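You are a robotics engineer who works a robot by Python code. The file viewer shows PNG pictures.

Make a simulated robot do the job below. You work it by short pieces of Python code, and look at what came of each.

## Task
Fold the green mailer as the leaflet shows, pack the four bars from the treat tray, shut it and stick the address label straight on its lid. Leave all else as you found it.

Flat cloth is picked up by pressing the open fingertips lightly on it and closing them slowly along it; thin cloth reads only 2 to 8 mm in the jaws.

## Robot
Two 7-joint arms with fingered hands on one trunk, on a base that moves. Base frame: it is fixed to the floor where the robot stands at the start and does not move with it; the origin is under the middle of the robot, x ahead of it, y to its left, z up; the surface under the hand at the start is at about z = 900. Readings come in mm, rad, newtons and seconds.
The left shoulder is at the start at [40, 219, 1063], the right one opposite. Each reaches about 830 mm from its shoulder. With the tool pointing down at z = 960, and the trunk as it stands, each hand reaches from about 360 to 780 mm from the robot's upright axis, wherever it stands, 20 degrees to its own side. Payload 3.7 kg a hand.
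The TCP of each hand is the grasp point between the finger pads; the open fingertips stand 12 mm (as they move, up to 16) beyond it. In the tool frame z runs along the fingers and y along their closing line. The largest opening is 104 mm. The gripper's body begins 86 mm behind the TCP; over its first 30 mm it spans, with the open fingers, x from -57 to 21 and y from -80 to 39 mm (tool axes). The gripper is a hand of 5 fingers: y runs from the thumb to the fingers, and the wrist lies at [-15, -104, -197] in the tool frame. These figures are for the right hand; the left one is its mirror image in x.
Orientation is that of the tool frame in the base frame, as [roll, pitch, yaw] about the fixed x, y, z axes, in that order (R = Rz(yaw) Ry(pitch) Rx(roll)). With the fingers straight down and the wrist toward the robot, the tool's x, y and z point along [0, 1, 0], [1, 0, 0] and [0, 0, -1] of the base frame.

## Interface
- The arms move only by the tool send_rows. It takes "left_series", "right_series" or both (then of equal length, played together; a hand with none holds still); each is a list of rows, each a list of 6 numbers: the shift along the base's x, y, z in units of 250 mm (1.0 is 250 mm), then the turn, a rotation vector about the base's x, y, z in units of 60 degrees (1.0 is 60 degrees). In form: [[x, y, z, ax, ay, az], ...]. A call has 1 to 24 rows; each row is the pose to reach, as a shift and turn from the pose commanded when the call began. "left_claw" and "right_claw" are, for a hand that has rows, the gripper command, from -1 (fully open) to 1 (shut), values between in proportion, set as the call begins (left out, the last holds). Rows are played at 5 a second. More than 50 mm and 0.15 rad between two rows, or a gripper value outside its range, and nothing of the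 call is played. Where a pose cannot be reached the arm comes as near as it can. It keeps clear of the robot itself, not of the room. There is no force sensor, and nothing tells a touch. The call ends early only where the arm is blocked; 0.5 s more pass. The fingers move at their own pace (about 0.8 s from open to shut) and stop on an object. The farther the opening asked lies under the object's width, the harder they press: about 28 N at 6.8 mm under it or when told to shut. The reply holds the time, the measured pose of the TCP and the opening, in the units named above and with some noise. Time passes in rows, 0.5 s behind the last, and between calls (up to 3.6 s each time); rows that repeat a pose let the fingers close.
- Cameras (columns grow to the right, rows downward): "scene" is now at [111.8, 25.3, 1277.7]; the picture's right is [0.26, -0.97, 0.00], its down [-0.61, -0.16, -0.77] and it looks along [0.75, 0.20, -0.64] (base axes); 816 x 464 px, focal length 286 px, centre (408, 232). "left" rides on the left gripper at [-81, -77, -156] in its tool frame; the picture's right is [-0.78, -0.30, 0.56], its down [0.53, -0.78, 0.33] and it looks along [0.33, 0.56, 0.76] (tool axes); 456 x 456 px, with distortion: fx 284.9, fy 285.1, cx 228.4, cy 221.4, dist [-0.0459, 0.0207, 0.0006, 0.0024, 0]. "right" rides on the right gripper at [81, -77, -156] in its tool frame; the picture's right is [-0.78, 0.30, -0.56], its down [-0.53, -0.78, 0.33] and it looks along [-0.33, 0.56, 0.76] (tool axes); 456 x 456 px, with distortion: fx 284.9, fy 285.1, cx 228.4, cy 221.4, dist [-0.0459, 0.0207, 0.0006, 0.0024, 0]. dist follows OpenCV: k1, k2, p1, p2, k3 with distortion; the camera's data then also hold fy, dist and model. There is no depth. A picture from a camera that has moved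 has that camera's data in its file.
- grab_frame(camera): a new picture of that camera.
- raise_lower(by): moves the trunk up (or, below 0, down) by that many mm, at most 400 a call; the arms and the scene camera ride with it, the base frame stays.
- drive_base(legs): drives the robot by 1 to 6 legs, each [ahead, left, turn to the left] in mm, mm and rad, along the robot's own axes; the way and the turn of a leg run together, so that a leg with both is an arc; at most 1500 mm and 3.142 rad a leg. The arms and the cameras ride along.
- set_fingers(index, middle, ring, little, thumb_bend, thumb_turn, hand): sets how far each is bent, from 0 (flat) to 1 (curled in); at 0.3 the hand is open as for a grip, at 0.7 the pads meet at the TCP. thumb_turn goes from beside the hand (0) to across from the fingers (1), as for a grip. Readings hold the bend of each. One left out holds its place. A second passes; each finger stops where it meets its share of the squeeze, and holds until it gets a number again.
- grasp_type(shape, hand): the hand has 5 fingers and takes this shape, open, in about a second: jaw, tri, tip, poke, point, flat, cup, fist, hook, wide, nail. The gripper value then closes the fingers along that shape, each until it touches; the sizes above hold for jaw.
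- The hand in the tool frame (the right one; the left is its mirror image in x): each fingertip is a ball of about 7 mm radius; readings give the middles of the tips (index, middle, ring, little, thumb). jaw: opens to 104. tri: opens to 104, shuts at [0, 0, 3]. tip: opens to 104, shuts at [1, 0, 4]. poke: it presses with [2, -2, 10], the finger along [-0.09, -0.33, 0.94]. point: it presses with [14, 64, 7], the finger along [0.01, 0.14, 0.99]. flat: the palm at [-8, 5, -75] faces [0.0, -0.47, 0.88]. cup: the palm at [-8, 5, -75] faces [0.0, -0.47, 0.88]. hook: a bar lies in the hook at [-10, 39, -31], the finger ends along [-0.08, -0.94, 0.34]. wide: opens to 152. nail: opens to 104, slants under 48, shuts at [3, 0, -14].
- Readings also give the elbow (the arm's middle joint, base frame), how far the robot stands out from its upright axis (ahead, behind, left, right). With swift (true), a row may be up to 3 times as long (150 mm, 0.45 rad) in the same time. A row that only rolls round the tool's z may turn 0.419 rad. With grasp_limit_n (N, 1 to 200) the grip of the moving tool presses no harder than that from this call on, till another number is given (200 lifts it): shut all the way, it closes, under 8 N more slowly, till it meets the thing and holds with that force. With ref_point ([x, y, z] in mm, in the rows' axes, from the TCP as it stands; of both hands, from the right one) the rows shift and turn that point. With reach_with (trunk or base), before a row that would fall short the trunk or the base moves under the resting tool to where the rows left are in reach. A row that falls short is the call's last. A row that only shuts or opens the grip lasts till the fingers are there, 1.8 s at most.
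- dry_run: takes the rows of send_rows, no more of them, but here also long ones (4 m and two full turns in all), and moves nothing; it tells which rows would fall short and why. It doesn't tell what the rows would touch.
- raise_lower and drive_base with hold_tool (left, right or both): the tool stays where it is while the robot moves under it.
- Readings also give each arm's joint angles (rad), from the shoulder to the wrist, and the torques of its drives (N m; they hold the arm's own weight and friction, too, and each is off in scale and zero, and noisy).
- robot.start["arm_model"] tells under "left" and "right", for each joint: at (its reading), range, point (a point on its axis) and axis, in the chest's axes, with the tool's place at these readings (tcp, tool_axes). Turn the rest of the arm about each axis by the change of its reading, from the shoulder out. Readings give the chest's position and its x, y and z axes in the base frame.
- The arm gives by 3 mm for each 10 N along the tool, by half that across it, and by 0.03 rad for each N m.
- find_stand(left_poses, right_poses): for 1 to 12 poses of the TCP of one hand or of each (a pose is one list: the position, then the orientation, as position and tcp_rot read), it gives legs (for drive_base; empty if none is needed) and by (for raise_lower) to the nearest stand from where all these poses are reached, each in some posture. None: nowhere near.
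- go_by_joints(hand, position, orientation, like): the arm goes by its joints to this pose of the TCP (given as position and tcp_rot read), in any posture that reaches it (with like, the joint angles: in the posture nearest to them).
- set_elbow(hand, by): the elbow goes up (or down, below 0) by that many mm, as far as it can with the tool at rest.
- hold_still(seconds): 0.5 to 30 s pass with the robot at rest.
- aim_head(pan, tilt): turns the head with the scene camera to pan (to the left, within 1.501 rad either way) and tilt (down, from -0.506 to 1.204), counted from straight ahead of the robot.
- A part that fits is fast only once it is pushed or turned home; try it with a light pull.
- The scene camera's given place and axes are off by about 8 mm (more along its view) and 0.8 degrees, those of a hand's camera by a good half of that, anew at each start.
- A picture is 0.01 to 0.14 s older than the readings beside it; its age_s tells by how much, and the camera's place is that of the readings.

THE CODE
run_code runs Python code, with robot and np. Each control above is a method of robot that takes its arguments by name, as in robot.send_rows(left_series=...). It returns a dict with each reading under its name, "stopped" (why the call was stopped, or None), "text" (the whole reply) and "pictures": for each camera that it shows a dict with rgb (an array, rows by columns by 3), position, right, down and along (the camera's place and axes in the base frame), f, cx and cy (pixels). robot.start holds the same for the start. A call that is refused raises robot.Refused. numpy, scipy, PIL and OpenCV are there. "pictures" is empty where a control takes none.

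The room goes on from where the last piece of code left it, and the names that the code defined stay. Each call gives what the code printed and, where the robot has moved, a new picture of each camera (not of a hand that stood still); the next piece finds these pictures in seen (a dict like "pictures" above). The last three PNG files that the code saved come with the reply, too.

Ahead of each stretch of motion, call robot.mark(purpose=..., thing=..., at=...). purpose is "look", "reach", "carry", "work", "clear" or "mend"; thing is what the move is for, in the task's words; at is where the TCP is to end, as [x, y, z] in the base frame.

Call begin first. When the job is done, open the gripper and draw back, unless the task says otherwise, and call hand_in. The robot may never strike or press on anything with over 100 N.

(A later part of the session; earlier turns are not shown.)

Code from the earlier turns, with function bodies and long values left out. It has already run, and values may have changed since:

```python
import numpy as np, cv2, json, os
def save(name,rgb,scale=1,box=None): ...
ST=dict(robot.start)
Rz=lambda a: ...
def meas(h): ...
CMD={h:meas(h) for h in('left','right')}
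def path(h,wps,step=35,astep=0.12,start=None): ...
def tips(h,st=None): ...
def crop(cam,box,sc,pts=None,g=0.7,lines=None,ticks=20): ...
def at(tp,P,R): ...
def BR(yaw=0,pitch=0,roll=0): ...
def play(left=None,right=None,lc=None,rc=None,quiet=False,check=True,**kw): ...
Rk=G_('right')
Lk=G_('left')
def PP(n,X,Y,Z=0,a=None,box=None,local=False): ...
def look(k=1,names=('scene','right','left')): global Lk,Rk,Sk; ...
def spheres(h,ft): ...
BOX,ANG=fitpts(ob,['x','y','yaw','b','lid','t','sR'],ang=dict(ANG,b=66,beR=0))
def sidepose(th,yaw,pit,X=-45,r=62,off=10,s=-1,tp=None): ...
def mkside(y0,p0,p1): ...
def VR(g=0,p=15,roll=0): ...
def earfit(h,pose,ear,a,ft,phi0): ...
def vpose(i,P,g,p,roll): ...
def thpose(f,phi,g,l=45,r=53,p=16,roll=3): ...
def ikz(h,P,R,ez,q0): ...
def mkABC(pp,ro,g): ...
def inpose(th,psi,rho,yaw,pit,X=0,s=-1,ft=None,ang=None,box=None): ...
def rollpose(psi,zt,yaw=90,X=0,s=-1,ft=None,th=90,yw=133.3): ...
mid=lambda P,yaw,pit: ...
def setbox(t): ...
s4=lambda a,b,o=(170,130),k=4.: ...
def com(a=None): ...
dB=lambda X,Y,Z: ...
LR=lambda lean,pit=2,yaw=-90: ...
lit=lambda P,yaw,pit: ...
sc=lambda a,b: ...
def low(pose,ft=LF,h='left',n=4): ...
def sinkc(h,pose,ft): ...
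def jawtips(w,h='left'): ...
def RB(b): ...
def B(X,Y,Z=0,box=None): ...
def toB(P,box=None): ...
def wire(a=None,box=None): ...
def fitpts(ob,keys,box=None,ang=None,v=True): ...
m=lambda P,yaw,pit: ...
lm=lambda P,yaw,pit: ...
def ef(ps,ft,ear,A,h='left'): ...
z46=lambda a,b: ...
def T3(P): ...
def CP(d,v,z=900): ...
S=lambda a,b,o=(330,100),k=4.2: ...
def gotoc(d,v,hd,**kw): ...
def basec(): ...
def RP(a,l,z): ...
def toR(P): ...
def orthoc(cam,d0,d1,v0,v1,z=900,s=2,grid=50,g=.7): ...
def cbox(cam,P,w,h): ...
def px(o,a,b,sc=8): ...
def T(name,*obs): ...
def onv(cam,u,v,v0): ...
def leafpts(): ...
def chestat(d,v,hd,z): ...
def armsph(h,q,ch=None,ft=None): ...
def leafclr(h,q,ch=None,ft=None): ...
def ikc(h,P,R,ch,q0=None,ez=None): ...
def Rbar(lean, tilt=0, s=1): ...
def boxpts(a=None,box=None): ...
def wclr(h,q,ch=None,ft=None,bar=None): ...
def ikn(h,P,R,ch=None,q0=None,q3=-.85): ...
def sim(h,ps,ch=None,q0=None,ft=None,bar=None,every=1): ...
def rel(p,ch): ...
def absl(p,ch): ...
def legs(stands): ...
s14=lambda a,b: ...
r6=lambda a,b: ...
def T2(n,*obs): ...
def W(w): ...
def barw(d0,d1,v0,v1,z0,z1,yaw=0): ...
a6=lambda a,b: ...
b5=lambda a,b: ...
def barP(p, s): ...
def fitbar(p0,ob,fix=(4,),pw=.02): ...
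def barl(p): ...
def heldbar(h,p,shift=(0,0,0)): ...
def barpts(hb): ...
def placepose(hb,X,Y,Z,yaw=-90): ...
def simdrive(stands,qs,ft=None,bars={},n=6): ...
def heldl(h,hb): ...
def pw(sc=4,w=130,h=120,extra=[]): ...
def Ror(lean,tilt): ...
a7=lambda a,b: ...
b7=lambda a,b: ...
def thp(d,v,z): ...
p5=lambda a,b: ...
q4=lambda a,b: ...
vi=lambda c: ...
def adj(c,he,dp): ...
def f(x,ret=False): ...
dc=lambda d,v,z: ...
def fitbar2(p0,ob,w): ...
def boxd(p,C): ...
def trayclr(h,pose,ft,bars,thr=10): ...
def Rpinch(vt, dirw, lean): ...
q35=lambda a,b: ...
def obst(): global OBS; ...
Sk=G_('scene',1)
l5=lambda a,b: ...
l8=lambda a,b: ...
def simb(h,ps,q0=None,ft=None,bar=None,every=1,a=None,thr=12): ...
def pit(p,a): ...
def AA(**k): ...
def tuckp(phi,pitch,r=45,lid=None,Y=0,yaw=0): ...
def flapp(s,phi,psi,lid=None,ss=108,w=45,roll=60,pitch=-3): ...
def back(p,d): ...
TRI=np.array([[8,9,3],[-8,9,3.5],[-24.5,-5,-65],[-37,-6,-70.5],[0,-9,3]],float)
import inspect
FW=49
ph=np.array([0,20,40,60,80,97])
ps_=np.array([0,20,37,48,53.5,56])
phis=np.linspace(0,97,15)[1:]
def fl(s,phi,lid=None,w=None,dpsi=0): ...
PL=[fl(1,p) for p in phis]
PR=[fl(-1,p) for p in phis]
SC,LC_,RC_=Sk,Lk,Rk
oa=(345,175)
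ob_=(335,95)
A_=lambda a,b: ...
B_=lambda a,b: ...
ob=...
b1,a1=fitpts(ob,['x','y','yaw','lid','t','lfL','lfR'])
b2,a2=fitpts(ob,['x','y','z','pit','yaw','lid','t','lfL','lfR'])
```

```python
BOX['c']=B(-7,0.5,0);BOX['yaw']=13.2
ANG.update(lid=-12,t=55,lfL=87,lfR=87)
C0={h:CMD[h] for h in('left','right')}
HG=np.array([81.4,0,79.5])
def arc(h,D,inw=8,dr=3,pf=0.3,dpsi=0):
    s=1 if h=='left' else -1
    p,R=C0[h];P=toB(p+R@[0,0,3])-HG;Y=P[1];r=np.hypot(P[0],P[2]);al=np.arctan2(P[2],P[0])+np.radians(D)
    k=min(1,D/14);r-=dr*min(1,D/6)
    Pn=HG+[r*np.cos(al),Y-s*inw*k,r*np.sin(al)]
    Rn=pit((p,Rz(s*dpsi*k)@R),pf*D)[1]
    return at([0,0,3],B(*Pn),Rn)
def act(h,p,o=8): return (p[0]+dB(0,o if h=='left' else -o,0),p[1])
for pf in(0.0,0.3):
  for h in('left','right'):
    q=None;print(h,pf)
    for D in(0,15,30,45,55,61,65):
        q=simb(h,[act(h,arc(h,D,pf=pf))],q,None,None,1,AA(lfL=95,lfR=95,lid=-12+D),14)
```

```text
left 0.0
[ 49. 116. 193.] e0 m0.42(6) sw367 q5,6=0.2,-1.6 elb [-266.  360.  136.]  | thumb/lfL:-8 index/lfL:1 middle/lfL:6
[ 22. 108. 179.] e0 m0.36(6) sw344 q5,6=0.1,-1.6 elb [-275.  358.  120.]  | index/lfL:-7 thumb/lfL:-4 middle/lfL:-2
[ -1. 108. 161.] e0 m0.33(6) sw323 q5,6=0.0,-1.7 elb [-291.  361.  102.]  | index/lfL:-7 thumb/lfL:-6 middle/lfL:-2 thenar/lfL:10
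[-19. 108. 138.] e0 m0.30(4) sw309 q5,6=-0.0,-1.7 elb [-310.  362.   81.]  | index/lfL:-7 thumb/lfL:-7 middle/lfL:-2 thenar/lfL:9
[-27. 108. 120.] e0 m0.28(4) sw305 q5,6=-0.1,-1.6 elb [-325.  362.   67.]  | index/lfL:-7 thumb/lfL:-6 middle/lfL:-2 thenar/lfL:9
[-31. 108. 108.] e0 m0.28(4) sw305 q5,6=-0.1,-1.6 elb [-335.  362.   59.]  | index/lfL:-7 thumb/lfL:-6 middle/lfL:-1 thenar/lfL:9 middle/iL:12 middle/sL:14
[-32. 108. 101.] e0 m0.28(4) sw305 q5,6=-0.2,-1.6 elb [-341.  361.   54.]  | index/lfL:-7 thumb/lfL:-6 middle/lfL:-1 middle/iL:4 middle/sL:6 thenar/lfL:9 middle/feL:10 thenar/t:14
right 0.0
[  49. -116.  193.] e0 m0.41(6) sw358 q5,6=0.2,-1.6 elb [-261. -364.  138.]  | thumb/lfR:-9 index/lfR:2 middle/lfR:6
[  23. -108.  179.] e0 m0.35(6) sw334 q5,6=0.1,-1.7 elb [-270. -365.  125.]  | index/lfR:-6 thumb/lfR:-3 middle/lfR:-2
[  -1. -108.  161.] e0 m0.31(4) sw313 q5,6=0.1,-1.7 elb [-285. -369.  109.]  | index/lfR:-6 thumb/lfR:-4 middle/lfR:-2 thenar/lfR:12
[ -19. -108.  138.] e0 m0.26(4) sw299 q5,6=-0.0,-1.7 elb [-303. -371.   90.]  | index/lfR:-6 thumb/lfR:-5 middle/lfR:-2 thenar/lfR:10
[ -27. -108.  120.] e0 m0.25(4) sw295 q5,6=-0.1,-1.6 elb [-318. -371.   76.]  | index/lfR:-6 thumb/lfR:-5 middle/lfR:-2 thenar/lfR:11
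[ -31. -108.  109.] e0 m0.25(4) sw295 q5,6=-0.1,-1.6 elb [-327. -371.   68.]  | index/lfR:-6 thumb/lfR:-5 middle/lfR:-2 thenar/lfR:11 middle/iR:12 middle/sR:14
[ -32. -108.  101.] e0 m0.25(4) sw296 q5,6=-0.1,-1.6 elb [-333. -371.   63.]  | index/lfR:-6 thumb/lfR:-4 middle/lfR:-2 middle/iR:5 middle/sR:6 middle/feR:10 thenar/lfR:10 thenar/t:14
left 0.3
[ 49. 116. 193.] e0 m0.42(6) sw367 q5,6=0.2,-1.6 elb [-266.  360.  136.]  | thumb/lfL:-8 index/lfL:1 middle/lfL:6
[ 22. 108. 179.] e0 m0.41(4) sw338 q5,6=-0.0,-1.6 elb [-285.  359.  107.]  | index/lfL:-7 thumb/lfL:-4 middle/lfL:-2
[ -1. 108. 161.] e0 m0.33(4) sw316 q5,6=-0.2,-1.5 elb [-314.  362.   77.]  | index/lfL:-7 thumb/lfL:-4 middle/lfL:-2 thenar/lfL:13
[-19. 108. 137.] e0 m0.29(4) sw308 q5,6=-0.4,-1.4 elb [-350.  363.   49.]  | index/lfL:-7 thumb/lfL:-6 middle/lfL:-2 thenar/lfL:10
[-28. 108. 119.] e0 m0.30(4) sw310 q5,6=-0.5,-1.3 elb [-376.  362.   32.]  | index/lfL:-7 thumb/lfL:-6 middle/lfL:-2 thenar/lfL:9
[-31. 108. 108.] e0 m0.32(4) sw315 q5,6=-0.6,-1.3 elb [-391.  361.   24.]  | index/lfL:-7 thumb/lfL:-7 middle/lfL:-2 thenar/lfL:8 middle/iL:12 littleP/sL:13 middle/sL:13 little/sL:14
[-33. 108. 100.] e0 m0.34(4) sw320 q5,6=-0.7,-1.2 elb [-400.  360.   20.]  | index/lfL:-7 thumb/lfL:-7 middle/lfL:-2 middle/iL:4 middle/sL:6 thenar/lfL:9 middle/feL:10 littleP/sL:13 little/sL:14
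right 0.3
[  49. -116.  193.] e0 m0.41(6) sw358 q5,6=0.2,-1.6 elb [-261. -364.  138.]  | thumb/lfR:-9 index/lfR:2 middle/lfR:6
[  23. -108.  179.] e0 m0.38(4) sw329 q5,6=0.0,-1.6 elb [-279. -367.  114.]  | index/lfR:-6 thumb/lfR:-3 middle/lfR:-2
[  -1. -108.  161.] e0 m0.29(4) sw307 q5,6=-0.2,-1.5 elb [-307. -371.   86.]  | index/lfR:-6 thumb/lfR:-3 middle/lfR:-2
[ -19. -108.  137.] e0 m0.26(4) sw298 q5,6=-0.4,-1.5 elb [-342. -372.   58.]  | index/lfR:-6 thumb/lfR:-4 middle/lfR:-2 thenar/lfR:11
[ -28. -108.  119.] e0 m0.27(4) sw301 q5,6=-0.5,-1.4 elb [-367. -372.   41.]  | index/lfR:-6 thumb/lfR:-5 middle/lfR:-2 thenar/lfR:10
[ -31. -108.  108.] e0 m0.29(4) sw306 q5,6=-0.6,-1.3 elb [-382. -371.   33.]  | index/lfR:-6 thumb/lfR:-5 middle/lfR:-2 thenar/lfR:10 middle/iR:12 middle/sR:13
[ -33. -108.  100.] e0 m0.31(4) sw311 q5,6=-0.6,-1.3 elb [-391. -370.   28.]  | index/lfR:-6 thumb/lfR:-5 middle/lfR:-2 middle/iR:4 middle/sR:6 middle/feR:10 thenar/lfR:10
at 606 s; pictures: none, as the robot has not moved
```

```python
Ds=np.linspace(0,34,8)[1:]
PL=[arc('left',D,pf=.2) for D in Ds];PR=[arc('right',D,pf=.2) for D in Ds]
robot.mark(purpose='work',thing="lid of the green mailer",at=arc('right',60,pf=.2)[0].tolist())
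play(left=PL,right=PR)
for h in ('left','right'):
    print(h,toB(meas(h)[0]).round(1),[toB(t).round().tolist() for t in tips(h)], ST[h+'_grip_width'])
ANG.update(lfL=95,lfR=95,lid=22)
look(2);pw(sc=4.2,w=130,h=120)
```

```text
left p [ 464.9   24.3 1067. ] err [-3.2  8.5  9.9] rerr [ 0.  -1.5  1.8] w 0.0 q [0.82, 0.52, -0.96, 2.19, -0.15, -1.61, 2.39] elb [115.5, 213.7, 998.9]
right p [ 514.2 -186.5 1064.8] err [ 0.2 -7.6  7.5] rerr [ 0.8 -1.4 -1.7] w 0.6 q [0.71, 0.53, -0.84, 2.23, -0.18, -1.6, 2.31] elb [277.5, -498.4, 981.9]
t 608.0 stopped None chest [-38.4, -202.8, 1184.3]
left [ -7.7 108.6 165. ] [[6.0, 115.0, 172.0], [-2.0, 116.0, 154.0], [-70.0, 143.0, 168.0], [-79.0, 147.0, 158.0], [-10.0, 98.0, 162.0]] 0.0
right [  -7.9 -107.9  162.8] [[6.0, -113.0, 170.0], [-5.0, -113.0, 154.0], [-70.0, -143.0, 165.0], [-78.0, -145.0, 156.0], [-11.0, -95.0, 161.0]] 0.6
(289, 88, 549, 328)
at 608 s; pictures: scene, right, left, a.png, b.png, c.png
```

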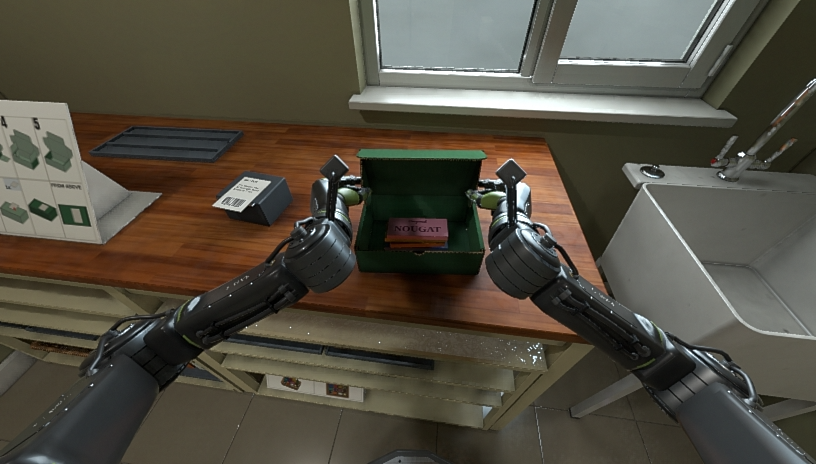

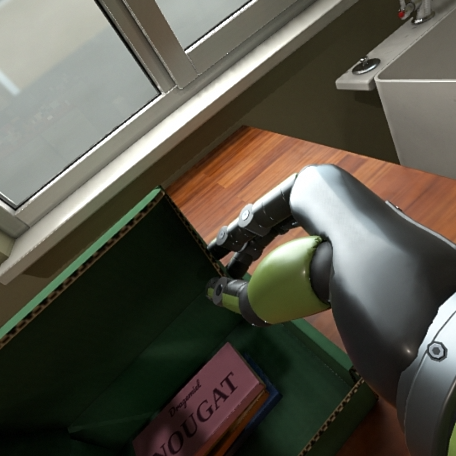

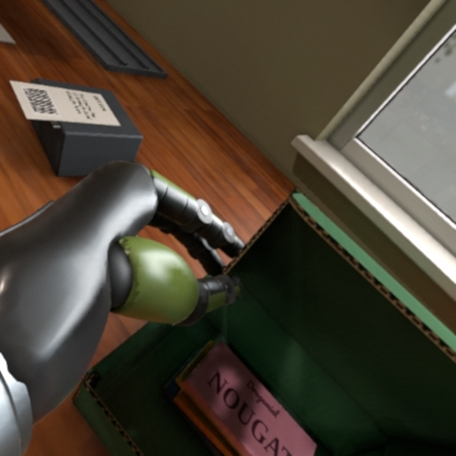

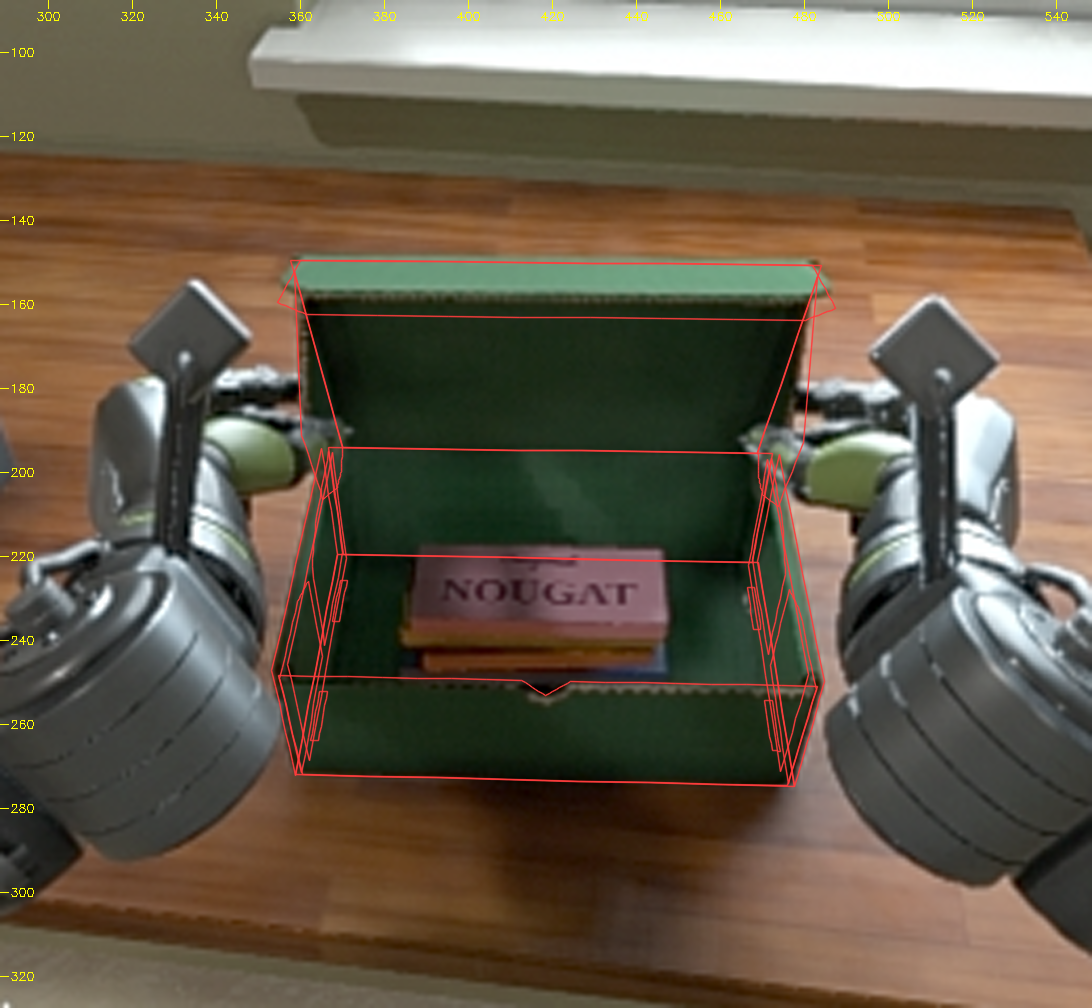

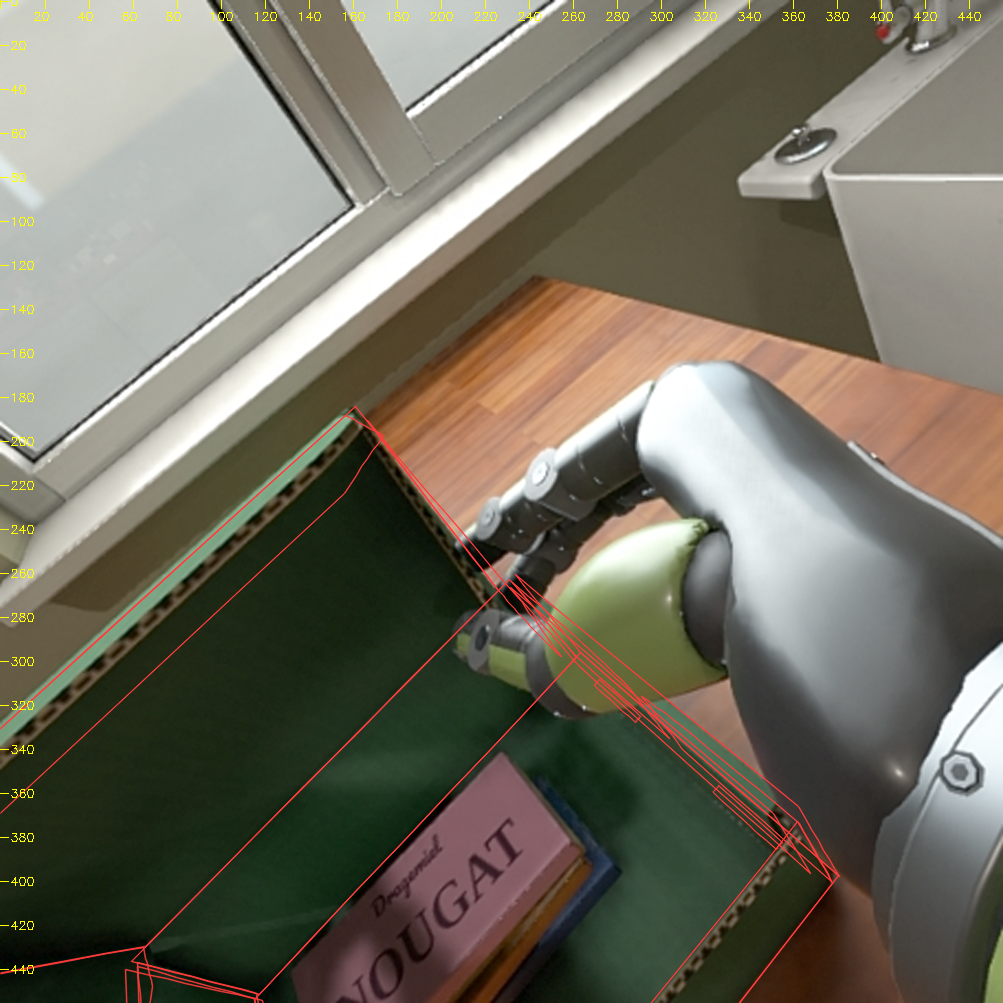

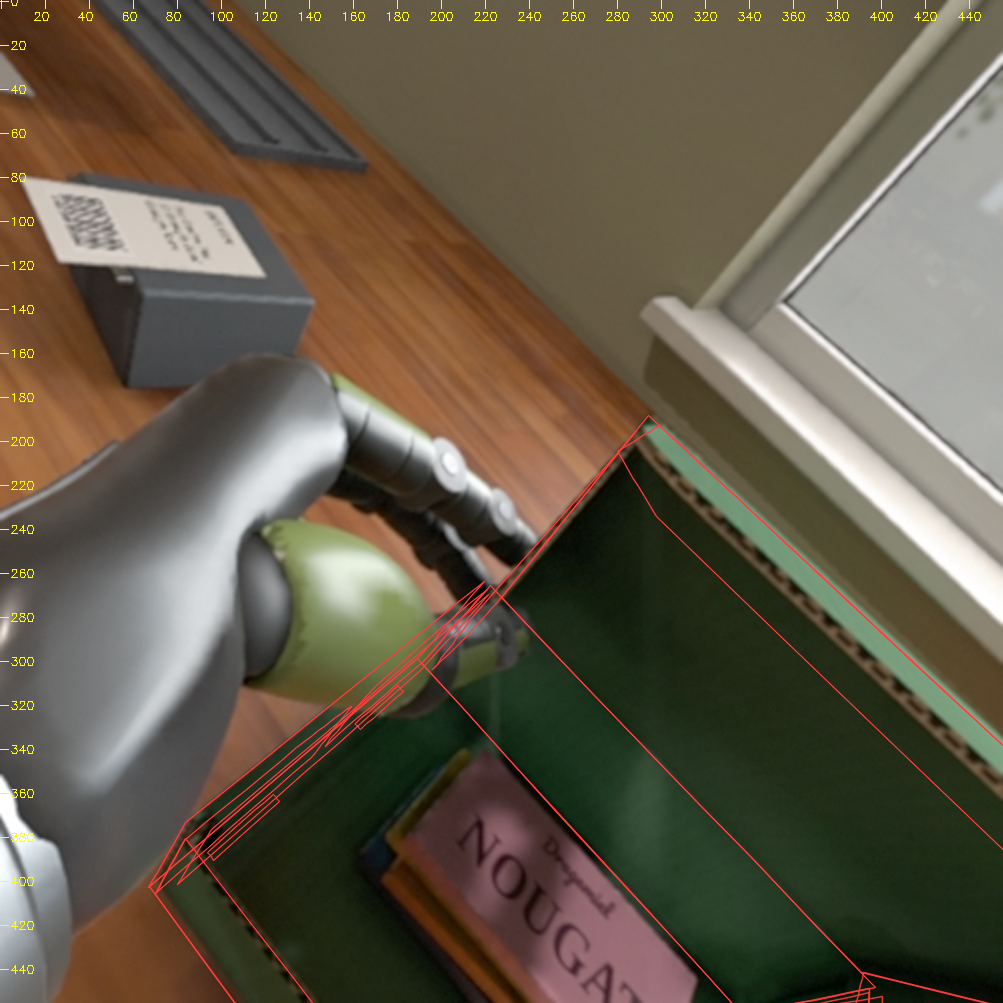

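```python
LD1,LD2=LC_,Lk
Ds=np.linspace(34,64,7)[1:]
PL=[arc('left',D,pf=.2,dr=2) for D in Ds];PR=[arc('right',D,pf=.2,dr=2) for D in Ds]
play(left=PL,right=PR)
for h in ('left','right'):
    print(h,toB(meas(h)[0]).round(1),[toB(t).round().tolist() for t in tips(h)], ST[h+'_grip_width'])
ANG.update(lfL=95,lfR=95,lid=50,t=50)
look(2);pw(sc=4.2,w=130,h=120)
```

```text
left p [ 439.5   16.5 1009.1] err [-2.5  6.8  4.9] rerr [-0.2 -1.3  1.5] w 0.0 q [0.63, 0.58, -1.08, 2.21, -0.45, -1.49, 2.54] elb [72.6, 218.7, 969.6]
right p [ 487.2 -190.9 1009.9] err [-0.6 -5.8  5.4] rerr [ 1.  -0.9 -1.3] w 0.0 q [0.51, 0.58, -0.95, 2.24, -0.48, -1.46, 2.47] elb [234.5, -525.2, 951.2]
t 610.0 stopped None chest [-38.6, -202.8, 1185.2]
left [-34.3 106.8 107.1] [[-20.0, 113.0, 118.0], [-29.0, 112.0, 99.0], [-96.0, 141.0, 104.0], [-104.0, 145.0, 93.0], [-37.0, 94.0, 106.0]] 0.0
right [ -35.2 -106.   107.9] [[-20.0, -112.0, 119.0], [-31.0, -110.0, 99.0], [-97.0, -141.0, 104.0], [-104.0, -144.0, 94.0], [-39.0, -92.0, 107.0]] 0.0
(289, 88, 549, 328)
at 610 s; pictures: scene, right, left, a.png, b.png, c.png
```

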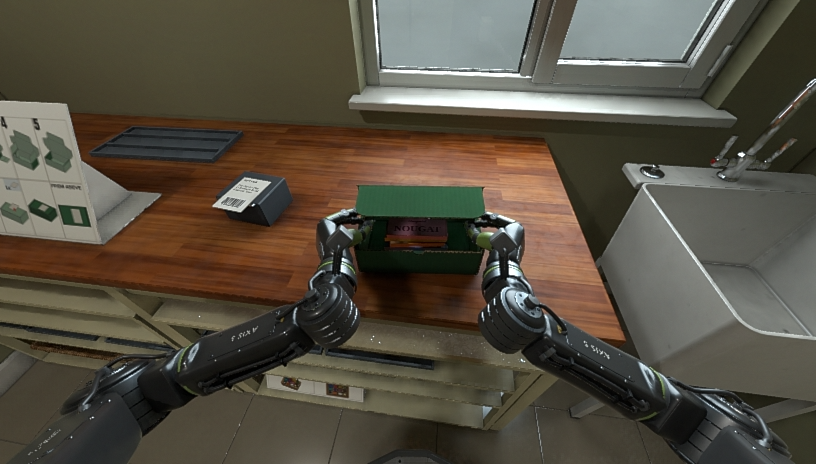

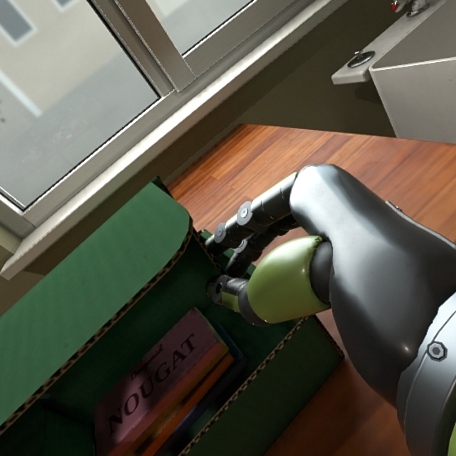

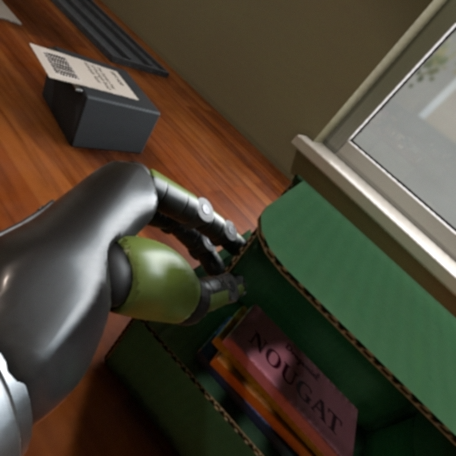

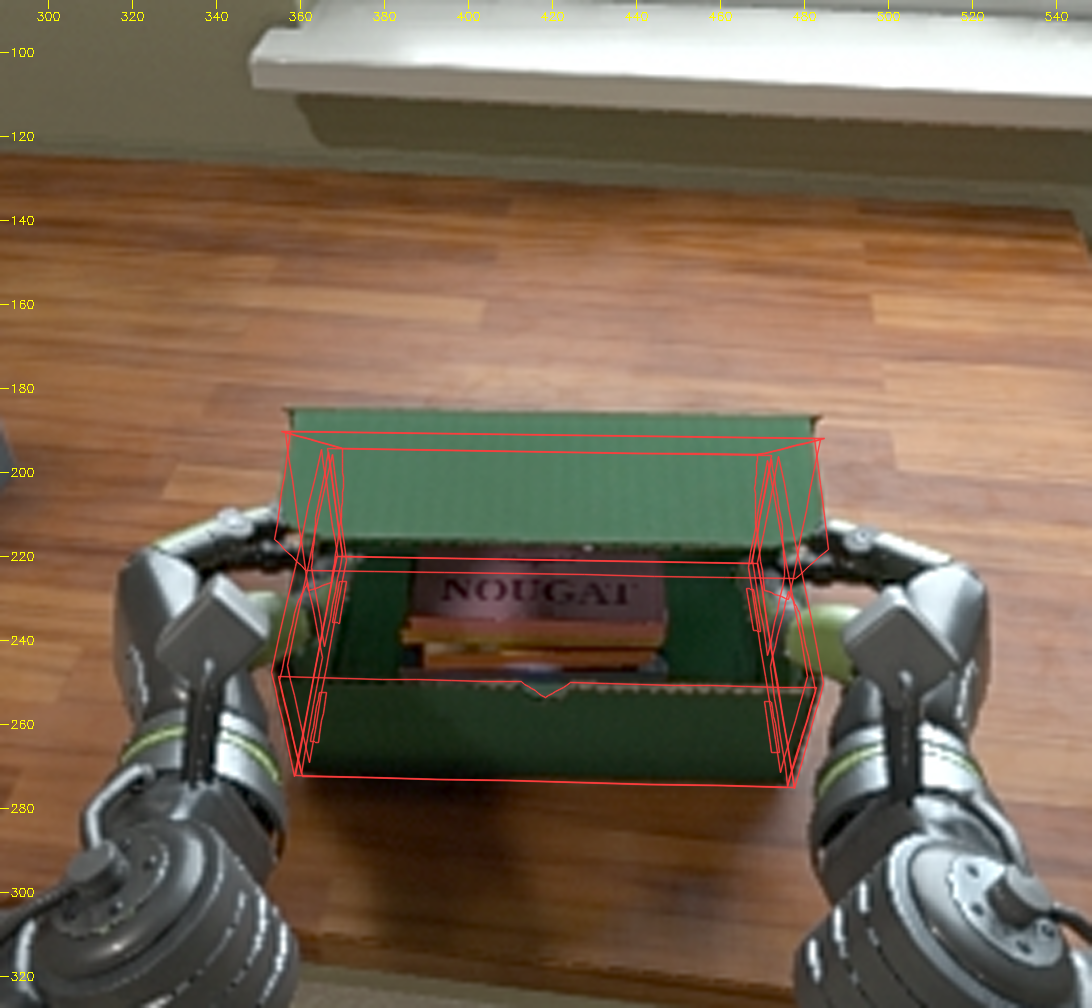

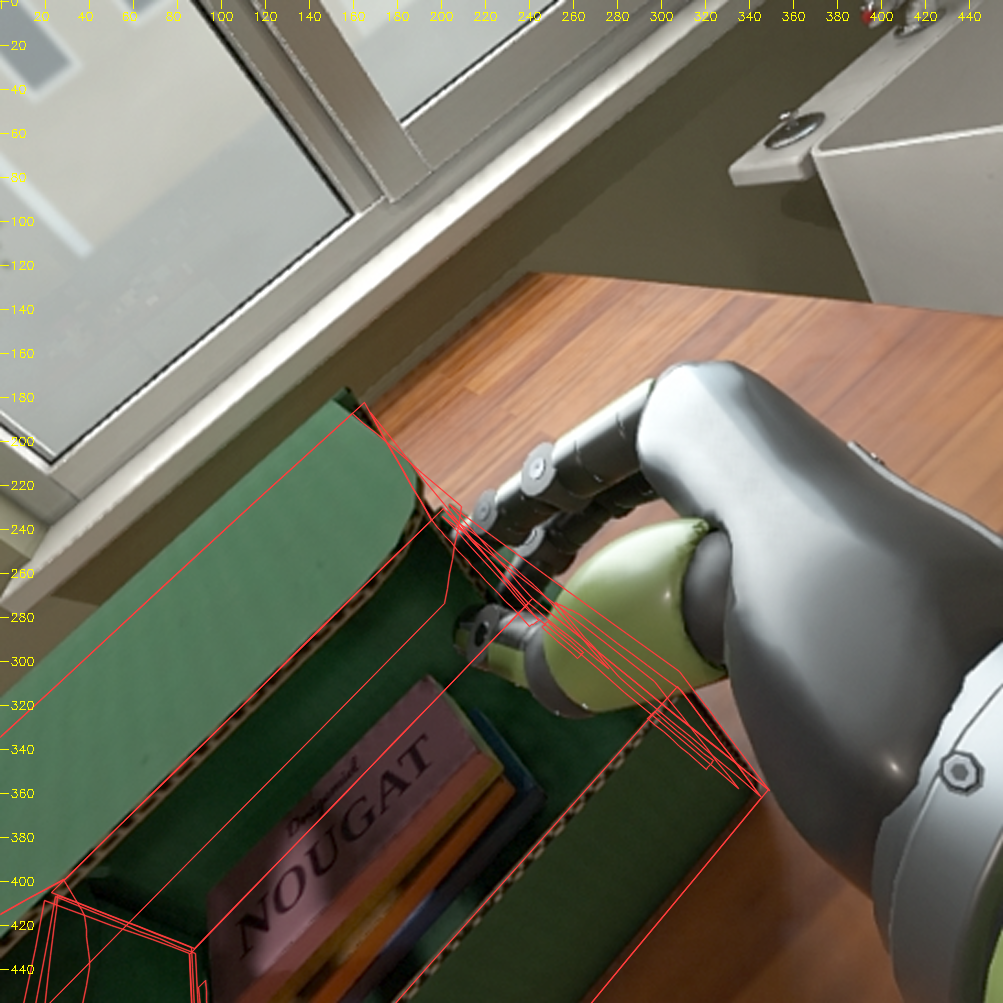

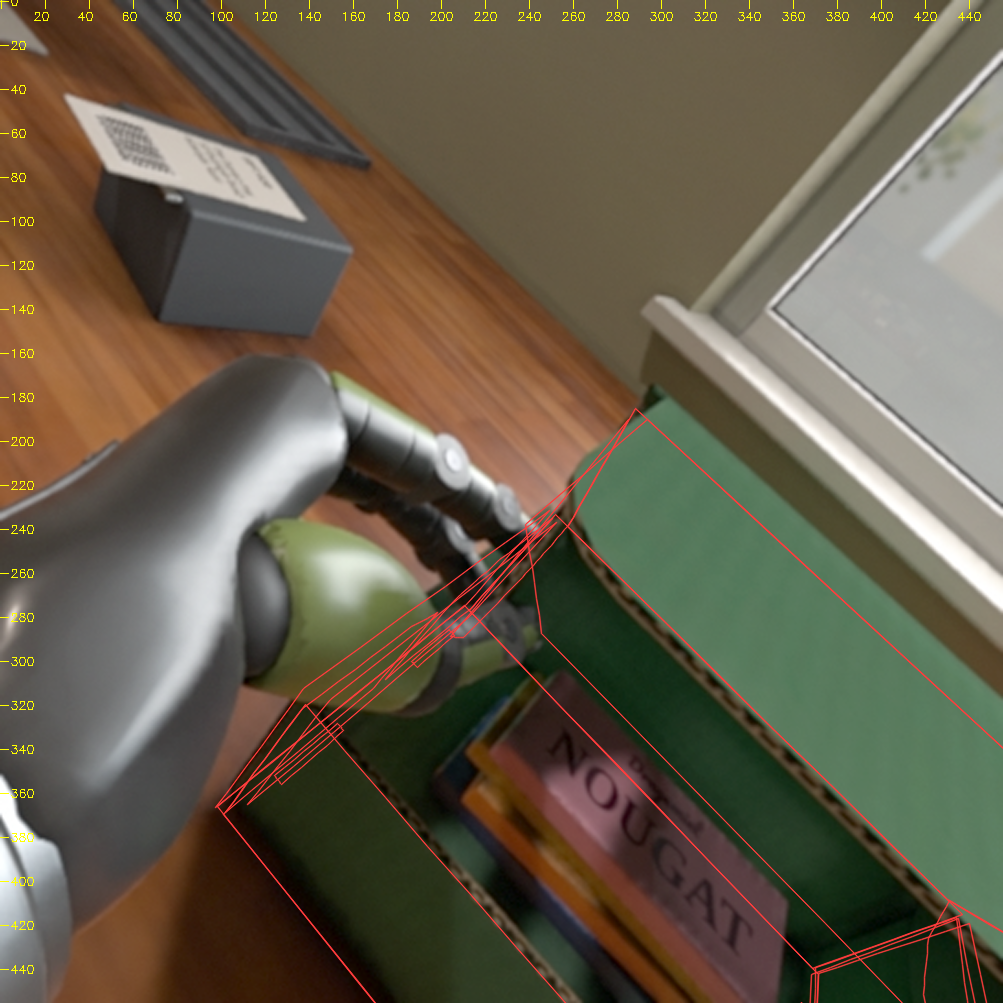

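```python
LD3=Lk
o=(289,88);S_=lambda a,b:px(o,a,b,4.2);H_=lambda a,b:px((0,0),a,b,2.2)
ob=[(Sk,'lid',314.5,112.5,S_(287,410)),(Sk,'lid',314.5,-112.5,S_(821,418)),(Sk,'t',384,93,S_(305,543)),(Sk,'t',384,-93,S_(795,551)),
(Rk,'lid',314.5,-112.5,H_(349,389)),(Lk,'lid',314.5,112.5,H_(651,386)),(Rk,'t',384,-93,H_(405,545)),(Lk,'t',384,93,H_(583,548)),
(Sk,'floor',-81,124,S_(298,775)),(Sk,'floor',-81,-124,S_(795,786)),(Sk,'f',-148,0,S_(545,697)),(Rk,'floor',-81,-124,H_(757,790)),(Lk,'floor',-81,124,H_(234,797))]
b1,a1=fitpts(ob,['x','y','yaw','lid','t'])
print(toB(b1['c']))
ANG.update(lid=a1['lid'],t=a1['t'],lfL=100,lfR=100)
save('a.png',crop(Rk,(130,150,380,400),4,lines=wire(),g=.5));save('b.png',crop(Lk,(80,150,330,400),4,lines=wire(),g=.5))
print(ST['right_fingertips'],ST['left_fingertips'])
```

```text
res [[-1.2, 0.4], [0.3, 0.9], [-0.0, -0.8], [-0.7, -0.0], [-1.1, -0.1], [0.8, 2.4], [-2.9, 8.9], [1.7, 12.8], [-0.8, -1.6], [-0.8, -0.7], [-0.4, -1.7], [1.8, -1.6], [-3.7, -0.6]]
{'c': array([501.4, -78.6, 902. ]), 'yaw': 12.70377598194516, 'roll': 0, 'pit': 0} {'lid': 48.2, 't': 50.2}
[4.3 0.1 0. ]
[[12.3, 13.6, 6.4], [-8.7, 4.8, 4.5], [-25.3, -4.0, -66.5], [-36.9, -6.4, -70.3], [1.6, -13.6, 3.6]] [[-12.0, 13.7, 5.8], [7.2, 6.7, 4.4], [25.0, -4.4, -66.3], [37.7, -5.9, -71.5], [-1.4, -11.8, 4.5]]
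at 610 s; pictures: a.png, b.png
```

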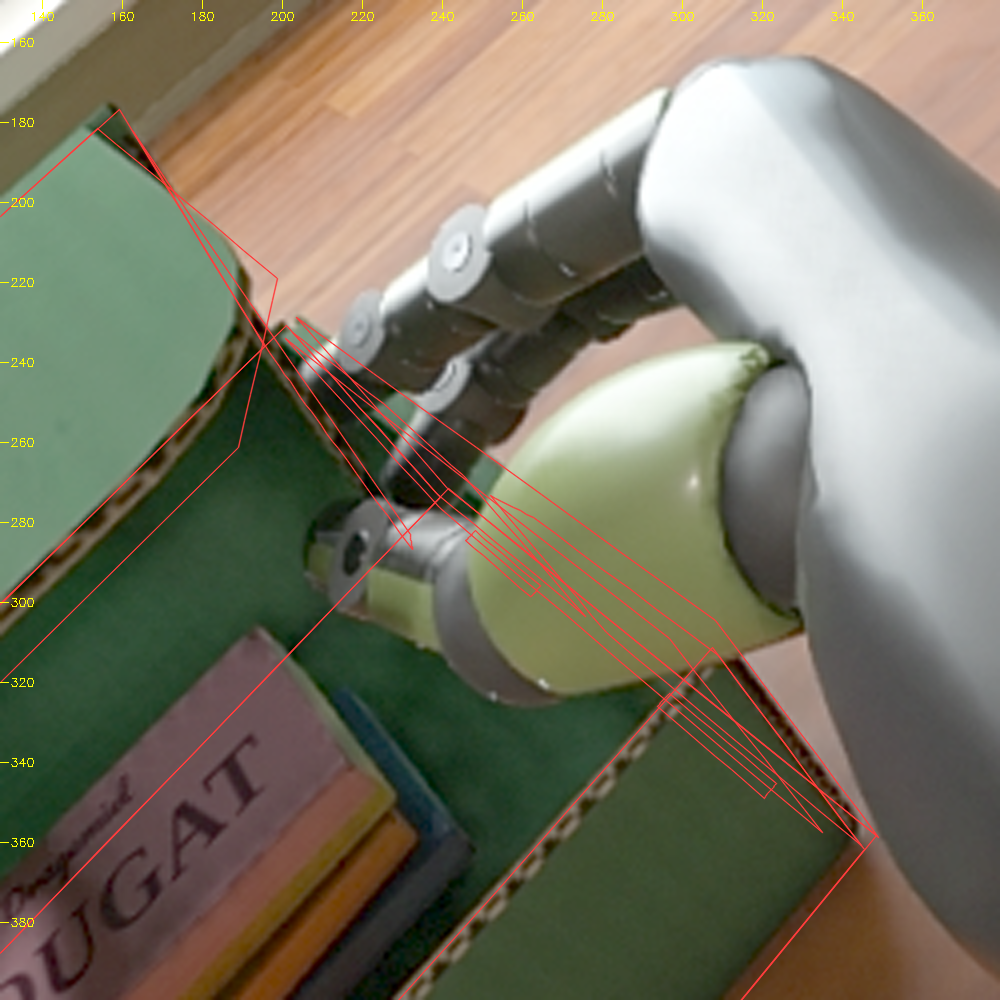

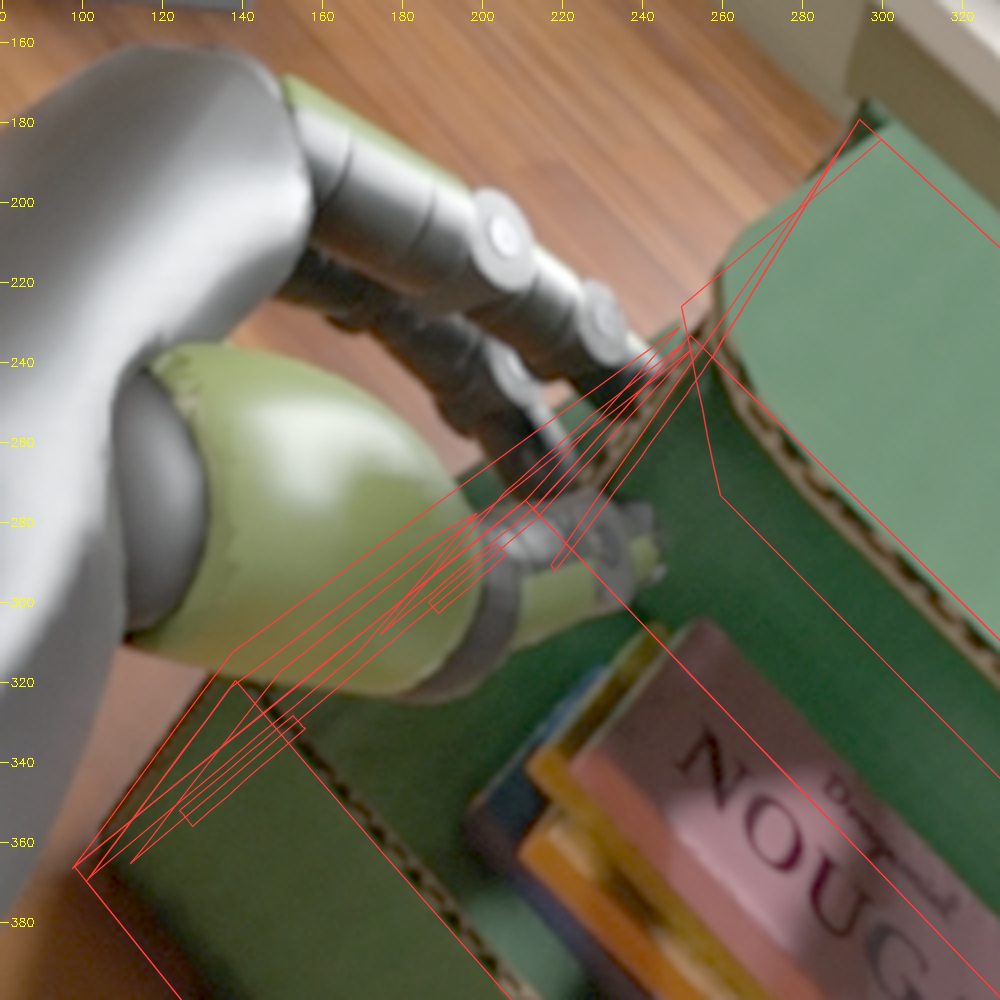

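```python
BOX['c']=B(2,0,0);BOX['yaw']=13.0
ANG.update(lid=47.5,t=48,lfL=100,lfR=100)
def tritips(w,h='right'):
    j=jawtips(w,'right');f=TRI.copy()
    for i in(0,1,4): f[i,1:]=j[i,1:]
    f[0,0]=9;f[1,0]=-9
    return f*(1 if h=='right' else np.array([-1,1,1]))
print(tritips(50).round(1),tritips(104).round(1))
def thb(lid,phi,r,Y): return PP('t',314.5+r,Y,-9.2,AA(lid=lid,t=phi))
def fgb(lid,s,Y): return PP('lid',159.5+s,Y,-8.8,AA(lid=lid))
def wedge(lid,phi,r=45,s=110,Y=0,roll=15):
    a,b=thb(lid,phi,r,Y),fgb(lid,s,Y);d=toB(b)-toB(a);w=np.linalg.norm(d)-15;pt=np.degrees(np.arctan2(d[2],d[0]))
    R=BR(0,pt,roll);return at(tritips(w)[4],a,R),w,pt
for lid,phi in((47.5,100),(47.5,108),(47.5,112),(69,108)):
    p,w,pt=wedge(lid,phi);print(lid,phi,toB(p[0]).round(),round(w,1),round(pt,1))
def hh(pl,pr,fl_,fr_):
    Nl,Cl,rl=spheres('left',fl_);Nr,Cr,rr=spheres('right',fr_)
    Wl=pl[0]+Cl@pl[1].T;Wr=pr[0]+Cr@pr[1].T
    D=np.linalg.norm(Wl[:,None]-Wr[None],axis=2)-rl[:,None]-rr[None]
    i,j=np.unravel_index(D.argmin(),D.shape);return int(D.min()),Nl[i],Nr[j]
pL=act('left',meas('left'),9)
for Y,roll in((0,15),(20,20),(30,25),(0,0)):
    print('Y',Y,'roll',roll);q=None
    for phi,r,w in((48,52,80),(70,50,80),(90,47,68),(108,45,53)):
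        p=at(tritips(w)[4],thb(47.5,phi,r,Y),BR(0,10,roll))
        q=simb('right',[p],q,tritips(w),None,1,AA(t=phi),14);print('   ',hh(pL,p,ST['left_fingertips'],tritips(w)))
    for lid in(58,69):
        p,w,pt=wedge(lid,108,Y=Y,roll=roll);q=simb('right',[p],q,tritips(w),None,1,AA(t=108,lid=lid),14)
```

```text
[[  9.   32.    7.5]
 [ -9.   32.    8. ]
 [-24.5  -5.  -65. ]
 [-37.   -6.  -70.5]
 [  0.  -33.    6.5]] [[  9.   59.    3. ]
 [ -9.   59.    4. ]
 [-24.5  -5.  -65. ]
 [-37.   -6.  -70.5]
 [  0.  -60.    2. ]]
47.5 100 [-28.  -2. 164.] 56.6 6.3
47.5 108 [-26.  -2. 162.] 52.5 10.3
47.5 112 [-25.  -2. 161.] 50.3 12.3
69 108 [-49.  -2. 117.] 52.5 31.8
Y 0 roll 15
[-37.  -1. 204.] e0 m0.25(6) sw378 q5,6=0.6,-1.8 elb [-214. -296.  192.]  | thumb/t:1
    (104, 'cam', 'cam')
[-33.  -1. 185.] e0 m0.27(6) sw378 q5,6=0.6,-1.7 elb [-220. -296.  175.]  | thumb/t:0
    (89, 'cam', 'cam')
[-30.  -2. 171.] e0 m0.30(6) sw379 q5,6=0.6,-1.7 elb [-224. -296.  163.]  | thumb/t:1 littleP/t:9 littleP/lid:9 middle/lid:9 little/t:10 little/lid:10 index/lid:12 ringP/lid:13 ringP/t:13 ring/t:13 ring/lid:13
    (80, 'cam', 'cam')
[-26.  -2. 162.] e0 m0.32(6) sw381 q5,6=0.5,-1.7 elb [-227. -296.  156.]  | middle/lid:-2 thumb/t:1 index/lid:2 littleP/lid:3 littleP/t:3 little/lid:3 little/t:4 ring/t:8 ring/lid:8 ringP/lid:9 ringP/t:13
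    (74, 'cam', 'cam')
[-39.  -2. 141.] e0 m0.39(6) sw340 q5,6=0.2,-1.6 elb [-256. -300.  108.]  | middle/lid:-2 thumb/t:1 index/lid:1 littleP/lid:3 littleP/t:3 little/lid:3 little/t:3 ring/lid:8 ring/t:8 ringP/lid:8 ringP/t:12
[-49.  -2. 117.] e0 m0.33(4) sw318 q5,6=-0.1,-1.5 elb [-303. -300.   55.]  | middle/lid:-2 thumb/t:0 index/lid:1 littleP/lid:3 littleP/t:3 little/lid:3 little/t:3 ring/lid:8 ring/t:8 ringP/lid:8 thumb/f:11 ringP/t:12
Y 20 roll 20
[-37.  18. 204.] e0 m0.32(6) sw379 q5,6=0.6,-1.7 elb [-215. -292.  185.]  | thumb/t:1
    (99, 'thenar', 'thumb')
[-33.  18. 185.] e0 m0.34(6) sw379 q5,6=0.6,-1.7 elb [-221. -292.  169.]  | thumb/t:0
    (88, 'thenar', 'thumb')
[-30.  18. 171.] e0 m0.37(6) sw381 q5,6=0.6,-1.6 elb [-226. -292.  157.]  | thumb/t:1 littleP/lid:5 littleP/t:5 little/lid:6 little/t:6 middle/lid:9 ringP/lid:11 ring/lid:11 ring/t:11 ringP/t:12 index/lid:13
    (80, 'cam', 'cam')
[-26.  18. 162.] e0 m0.39(6) sw383 q5,6=0.5,-1.6 elb [-229. -292.  150.]  | middle/lid:-2 littleP/lid:0 thumb/t:1 little/lid:1 littleP/t:2 little/t:2 index/lid:2 ring/lid:6 ring/t:7 ringP/lid:7 ringP/t:13
    (74, 'cam', 'cam')
[-39.  18. 141.] e0 m0.43(4) sw344 q5,6=0.2,-1.5 elb [-259. -296.  103.]  | middle/lid:-2 littleP/lid:0 thumb/t:0 little/lid:1 littleP/t:1 little/t:1 index/lid:2 ring/lid:6 ring/t:6 ringP/lid:7 ringP/t:12
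[-49.  18. 117.] e0 m0.35(4) sw324 q5,6=-0.1,-1.4 elb [-306. -296.   51.]  | middle/lid:-2 littleP/lid:0 thumb/t:0 little/lid:1 littleP/t:1 little/t:1 index/lid:2 ring/lid:6 ring/t:6 ringP/lid:7 thumb/f:8 ringP/t:12
Y 30 roll 25
[-37.  28. 204.] e0 m0.40(6) sw377 q5,6=0.6,-1.6 elb [-219. -298.  179.]  | thumb/t:1
    (91, 'thenar', 'thumb')
[-33.  28. 185.] e0 m0.43(6) sw377 q5,6=0.6,-1.6 elb [-225. -298.  163.]  | thumb/t:0 littleP/t:13 littleP/lid:13 little/t:14 little/lid:14
    (80, 'thenar', 'thumb')
[-30.  27. 171.] e0 m0.45(6) sw379 q5,6=0.6,-1.6 elb [-230. -299.  152.]  | thumb/t:1 littleP/lid:2 littleP/t:2 little/lid:2 little/t:2 middle/lid:8 ring/lid:9 ringP/lid:9 ring/t:9 ringP/t:11 index/lid:13
    (74, 'thenar', 'thumb')
[-26.  27. 161.] e0 m0.48(6) sw381 q5,6=0.6,-1.5 elb [-233. -298.  145.]  | littleP/lid:-3 middle/lid:-2 little/lid:-2 little/t:-1 thumb/t:1 littleP/t:2 index/lid:2 ring/lid:4 ring/t:4 ringP/lid:5 ringP/t:13
    (70, 'thumb', 'thumb')
[-39.  27. 140.] e0 m0.44(4) sw345 q5,6=0.3,-1.4 elb [-263. -303.   99.]  | littleP/lid:-3 middle/lid:-3 little/lid:-2 little/t:-1 thumb/t:0 littleP/t:1 index/lid:2 ring/lid:4 ring/t:4 ringP/lid:5 ringP/t:13
[-49.  27. 116.] e0 m0.36(4) sw326 q5,6=-0.0,-1.3 elb [-310. -303.   50.]  | littleP/lid:-3 middle/lid:-3 little/lid:-2 little/t:-1 thumb/t:0 littleP/t:1 index/lid:2 ring/lid:4 ring/t:4 ringP/lid:5 thumb/f:8 ringP/t:13
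Y 0 roll 0
[-37.  -0. 205.] e0 m0.01(6) sw403 q5,6=0.5,-2.0 elb [-203. -243.  199.]  | thumb/t:1
    (77, 'cam', 'cam')
[-34.  -0. 185.] e0 m0.03(6) sw402 q5,6=0.4,-2.0 elb [-209. -240.  177.]  | thumb/t:0
    (61, 'cam', 'cam')
[-30.  -0. 172.] e0 m0.06(6) sw403 q5,6=0.3,-1.9 elb [-214. -239.  164.]  | thumb/t:1 middle/lid:10 index/lid:11
    (51, 'cam', 'cam')
[-26.   0. 162.] e0 m0.08(6) sw404 q5,6=0.3,-1.9 elb [-218. -239.  156.]  | middle/lid:-0 index/lid:0 thumb/t:1 littleP/t:12 littleP/lid:12 little/t:12 little/lid:12 ringP/lid:13 ring/lid:14 ring/t:14
    (46, 'cam', 'cam')
[-39.  -0. 141.] e0 m0.15(6) sw364 q5,6=0.0,-1.9 elb [-247. -240.  104.]  | middle/lid:-0 index/lid:-0 thumb/t:1 littleP/t:12 littleP/lid:12 little/t:12 little/lid:12 ringP/lid:13 ring/t:13 ring/lid:13 ringP/t:14
[-49.   0. 117.] e0 m0.33(6) sw340 q5,6=-0.3,-1.7 elb [-299. -236.   45.]  | middle/lid:-0 index/lid:-0 thumb/t:0 thumb/f:11 littleP/t:12 littleP/lid:12 little/t:12 little/lid:12 ringP/lid:13 ring/t:13 ring/lid:13 ringP/t:14
at 610 s; pictures: none, as the robot has not moved
```

```python
c=CMD['right'];cl=CMD['left']
print(toB(c[0]),toB(cl[0]))
a87=AA(lfL=87,lfR=87)
sh=lambda p,X,Y,Z:(p[0]+dB(X,Y,Z),p[1])
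r1=sh(c,-1,-16,5);r2=sh(c,-22,-26,10);r3=sh(c,-45,-55,25)
RW=BR(0,11,11);TY=8
def thp(phi,r,w,lid=47.5,R=None,dz=0): return at(tritips(w)[4],thb(lid,phi,r,TY)+[0,0,dz],RW if R is None else R)
r4=(B(-70,-178,185),BR(-35,10,45));r5=(B(-55,-110,235),BR(-15,10,28));r6=thp(48,50,75,dz=16)
P1=path('right',[(*r1,8),(*r2,14),(*r3,25)])
P2=path('right',[r4,r5,r6],start=r3,astep=.13)
q=simb('right',P1,None,tritips(16),None,1,a87,12)
q=simb('right',P2,q,tritips(75),None,1,a87,25)
print([hh(pL,p,ST['left_fingertips'],tritips(75))[0] for p in P2])
```

```text
[ -34.9 -100.6  102.5] [-35.7  99.5 102.2]
[ -35. -106.  104.] e0 m0.28(4) sw303 q5,6=-0.5,-1.4 elb [-371. -371.   40.]  | middle/lfR:-7 index/lfR:-6 middle/iR:7 middle/sR:8 thumb/lfR:10
[ -36. -111.  106.] e0 m0.27(4) sw301 q5,6=-0.4,-1.4 elb [-373. -375.   42.]  | index/lfR:-5 middle/lfR:-1 thumb/lfR:5 middle/sR:9 middle/iR:9
[ -36. -117.  108.] e0 m0.26(4) sw298 q5,6=-0.4,-1.4 elb [-374. -381.   46.]  | thumb/lfR:0 index/lfR:1 middle/lfR:4 middle/sR:11
[ -46. -122.  110.] e0 m0.21(4) sw287 q5,6=-0.4,-1.4 elb [-379. -388.   48.]  | thumb/lfR:0 index/lfR:5 middle/lfR:9
[ -57. -127.  113.] e0 m0.17(4) sw275 q5,6=-0.4,-1.4 elb [-385. -396.   50.]  | thumb/lfR:1 index/lfR:10
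[ -68. -141.  120.] e0 m0.11(4) sw258 q5,6=-0.4,-1.4 elb [-390. -415.   63.]  | thumb/lfR:10
[ -80. -156.  128.] e0 m0.05(4) sw242 q5,6=-0.4,-1.5 elb [-396. -434.   78.]  | 
[ -78. -160.  139.] e0 m0.03(4) sw235 q5,6=-0.2,-1.5 elb [-384. -452.  106.]  | 
[ -76. -165.  151.] e0 m0.02(4) sw232 q5,6=-0.0,-1.4 elb [-375. -466.  134.]  | 
[ -74. -169.  162.] e0 m0.02(4) sw234 q5,6=0.2,-1.4 elb [-369. -477.  161.]  | 
[ -72. -174.  174.] e0 m0.04(4) sw240 q5,6=0.4,-1.4 elb [-365. -484.  184.]  | 
[ -70. -178.  185.] e0 m0.08(4) sw250 q5,6=0.5,-1.4 elb [-361. -489.  202.]  | 
[ -66. -161.  198.] e0 m0.13(4) sw263 q5,6=0.6,-1.5 elb [-337. -475.  206.]  | thumb/t:24
[ -62. -144.  210.] e0 m0.18(4) sw278 q5,6=0.7,-1.5 elb [-313. -460.  212.]  | thumb/t:17
[ -59. -127.  222.] e0 m0.25(4) sw296 q5,6=0.8,-1.6 elb [-290. -441.  219.]  | thumb/t:21
[ -55. -110.  235.] e0 m0.33(4) sw317 q5,6=0.9,-1.6 elb [-269. -421.  229.]  | 
[-51. -81. 232.] e0 m0.31(6) sw331 q5,6=0.8,-1.7 elb [-245. -387.  222.]  | 
[-46. -52. 228.] e0 m0.25(6) sw348 q5,6=0.7,-1.8 elb [-226. -350.  216.]  | thumb/t:24
[-42. -22. 225.] e0 m0.20(6) sw367 q5,6=0.7,-1.8 elb [-213. -312.  211.]  | thumb/t:20
[-38.   7. 221.] e0 m0.16(6) sw388 q5,6=0.6,-1.8 elb [-205. -274.  207.]  | thumb/t:16
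[209, 215, 220, 226, 233, 222, 214, 202, 191, 170, 147, 125, 107]
at 610 s; pictures: none, as the robot has not moved
```

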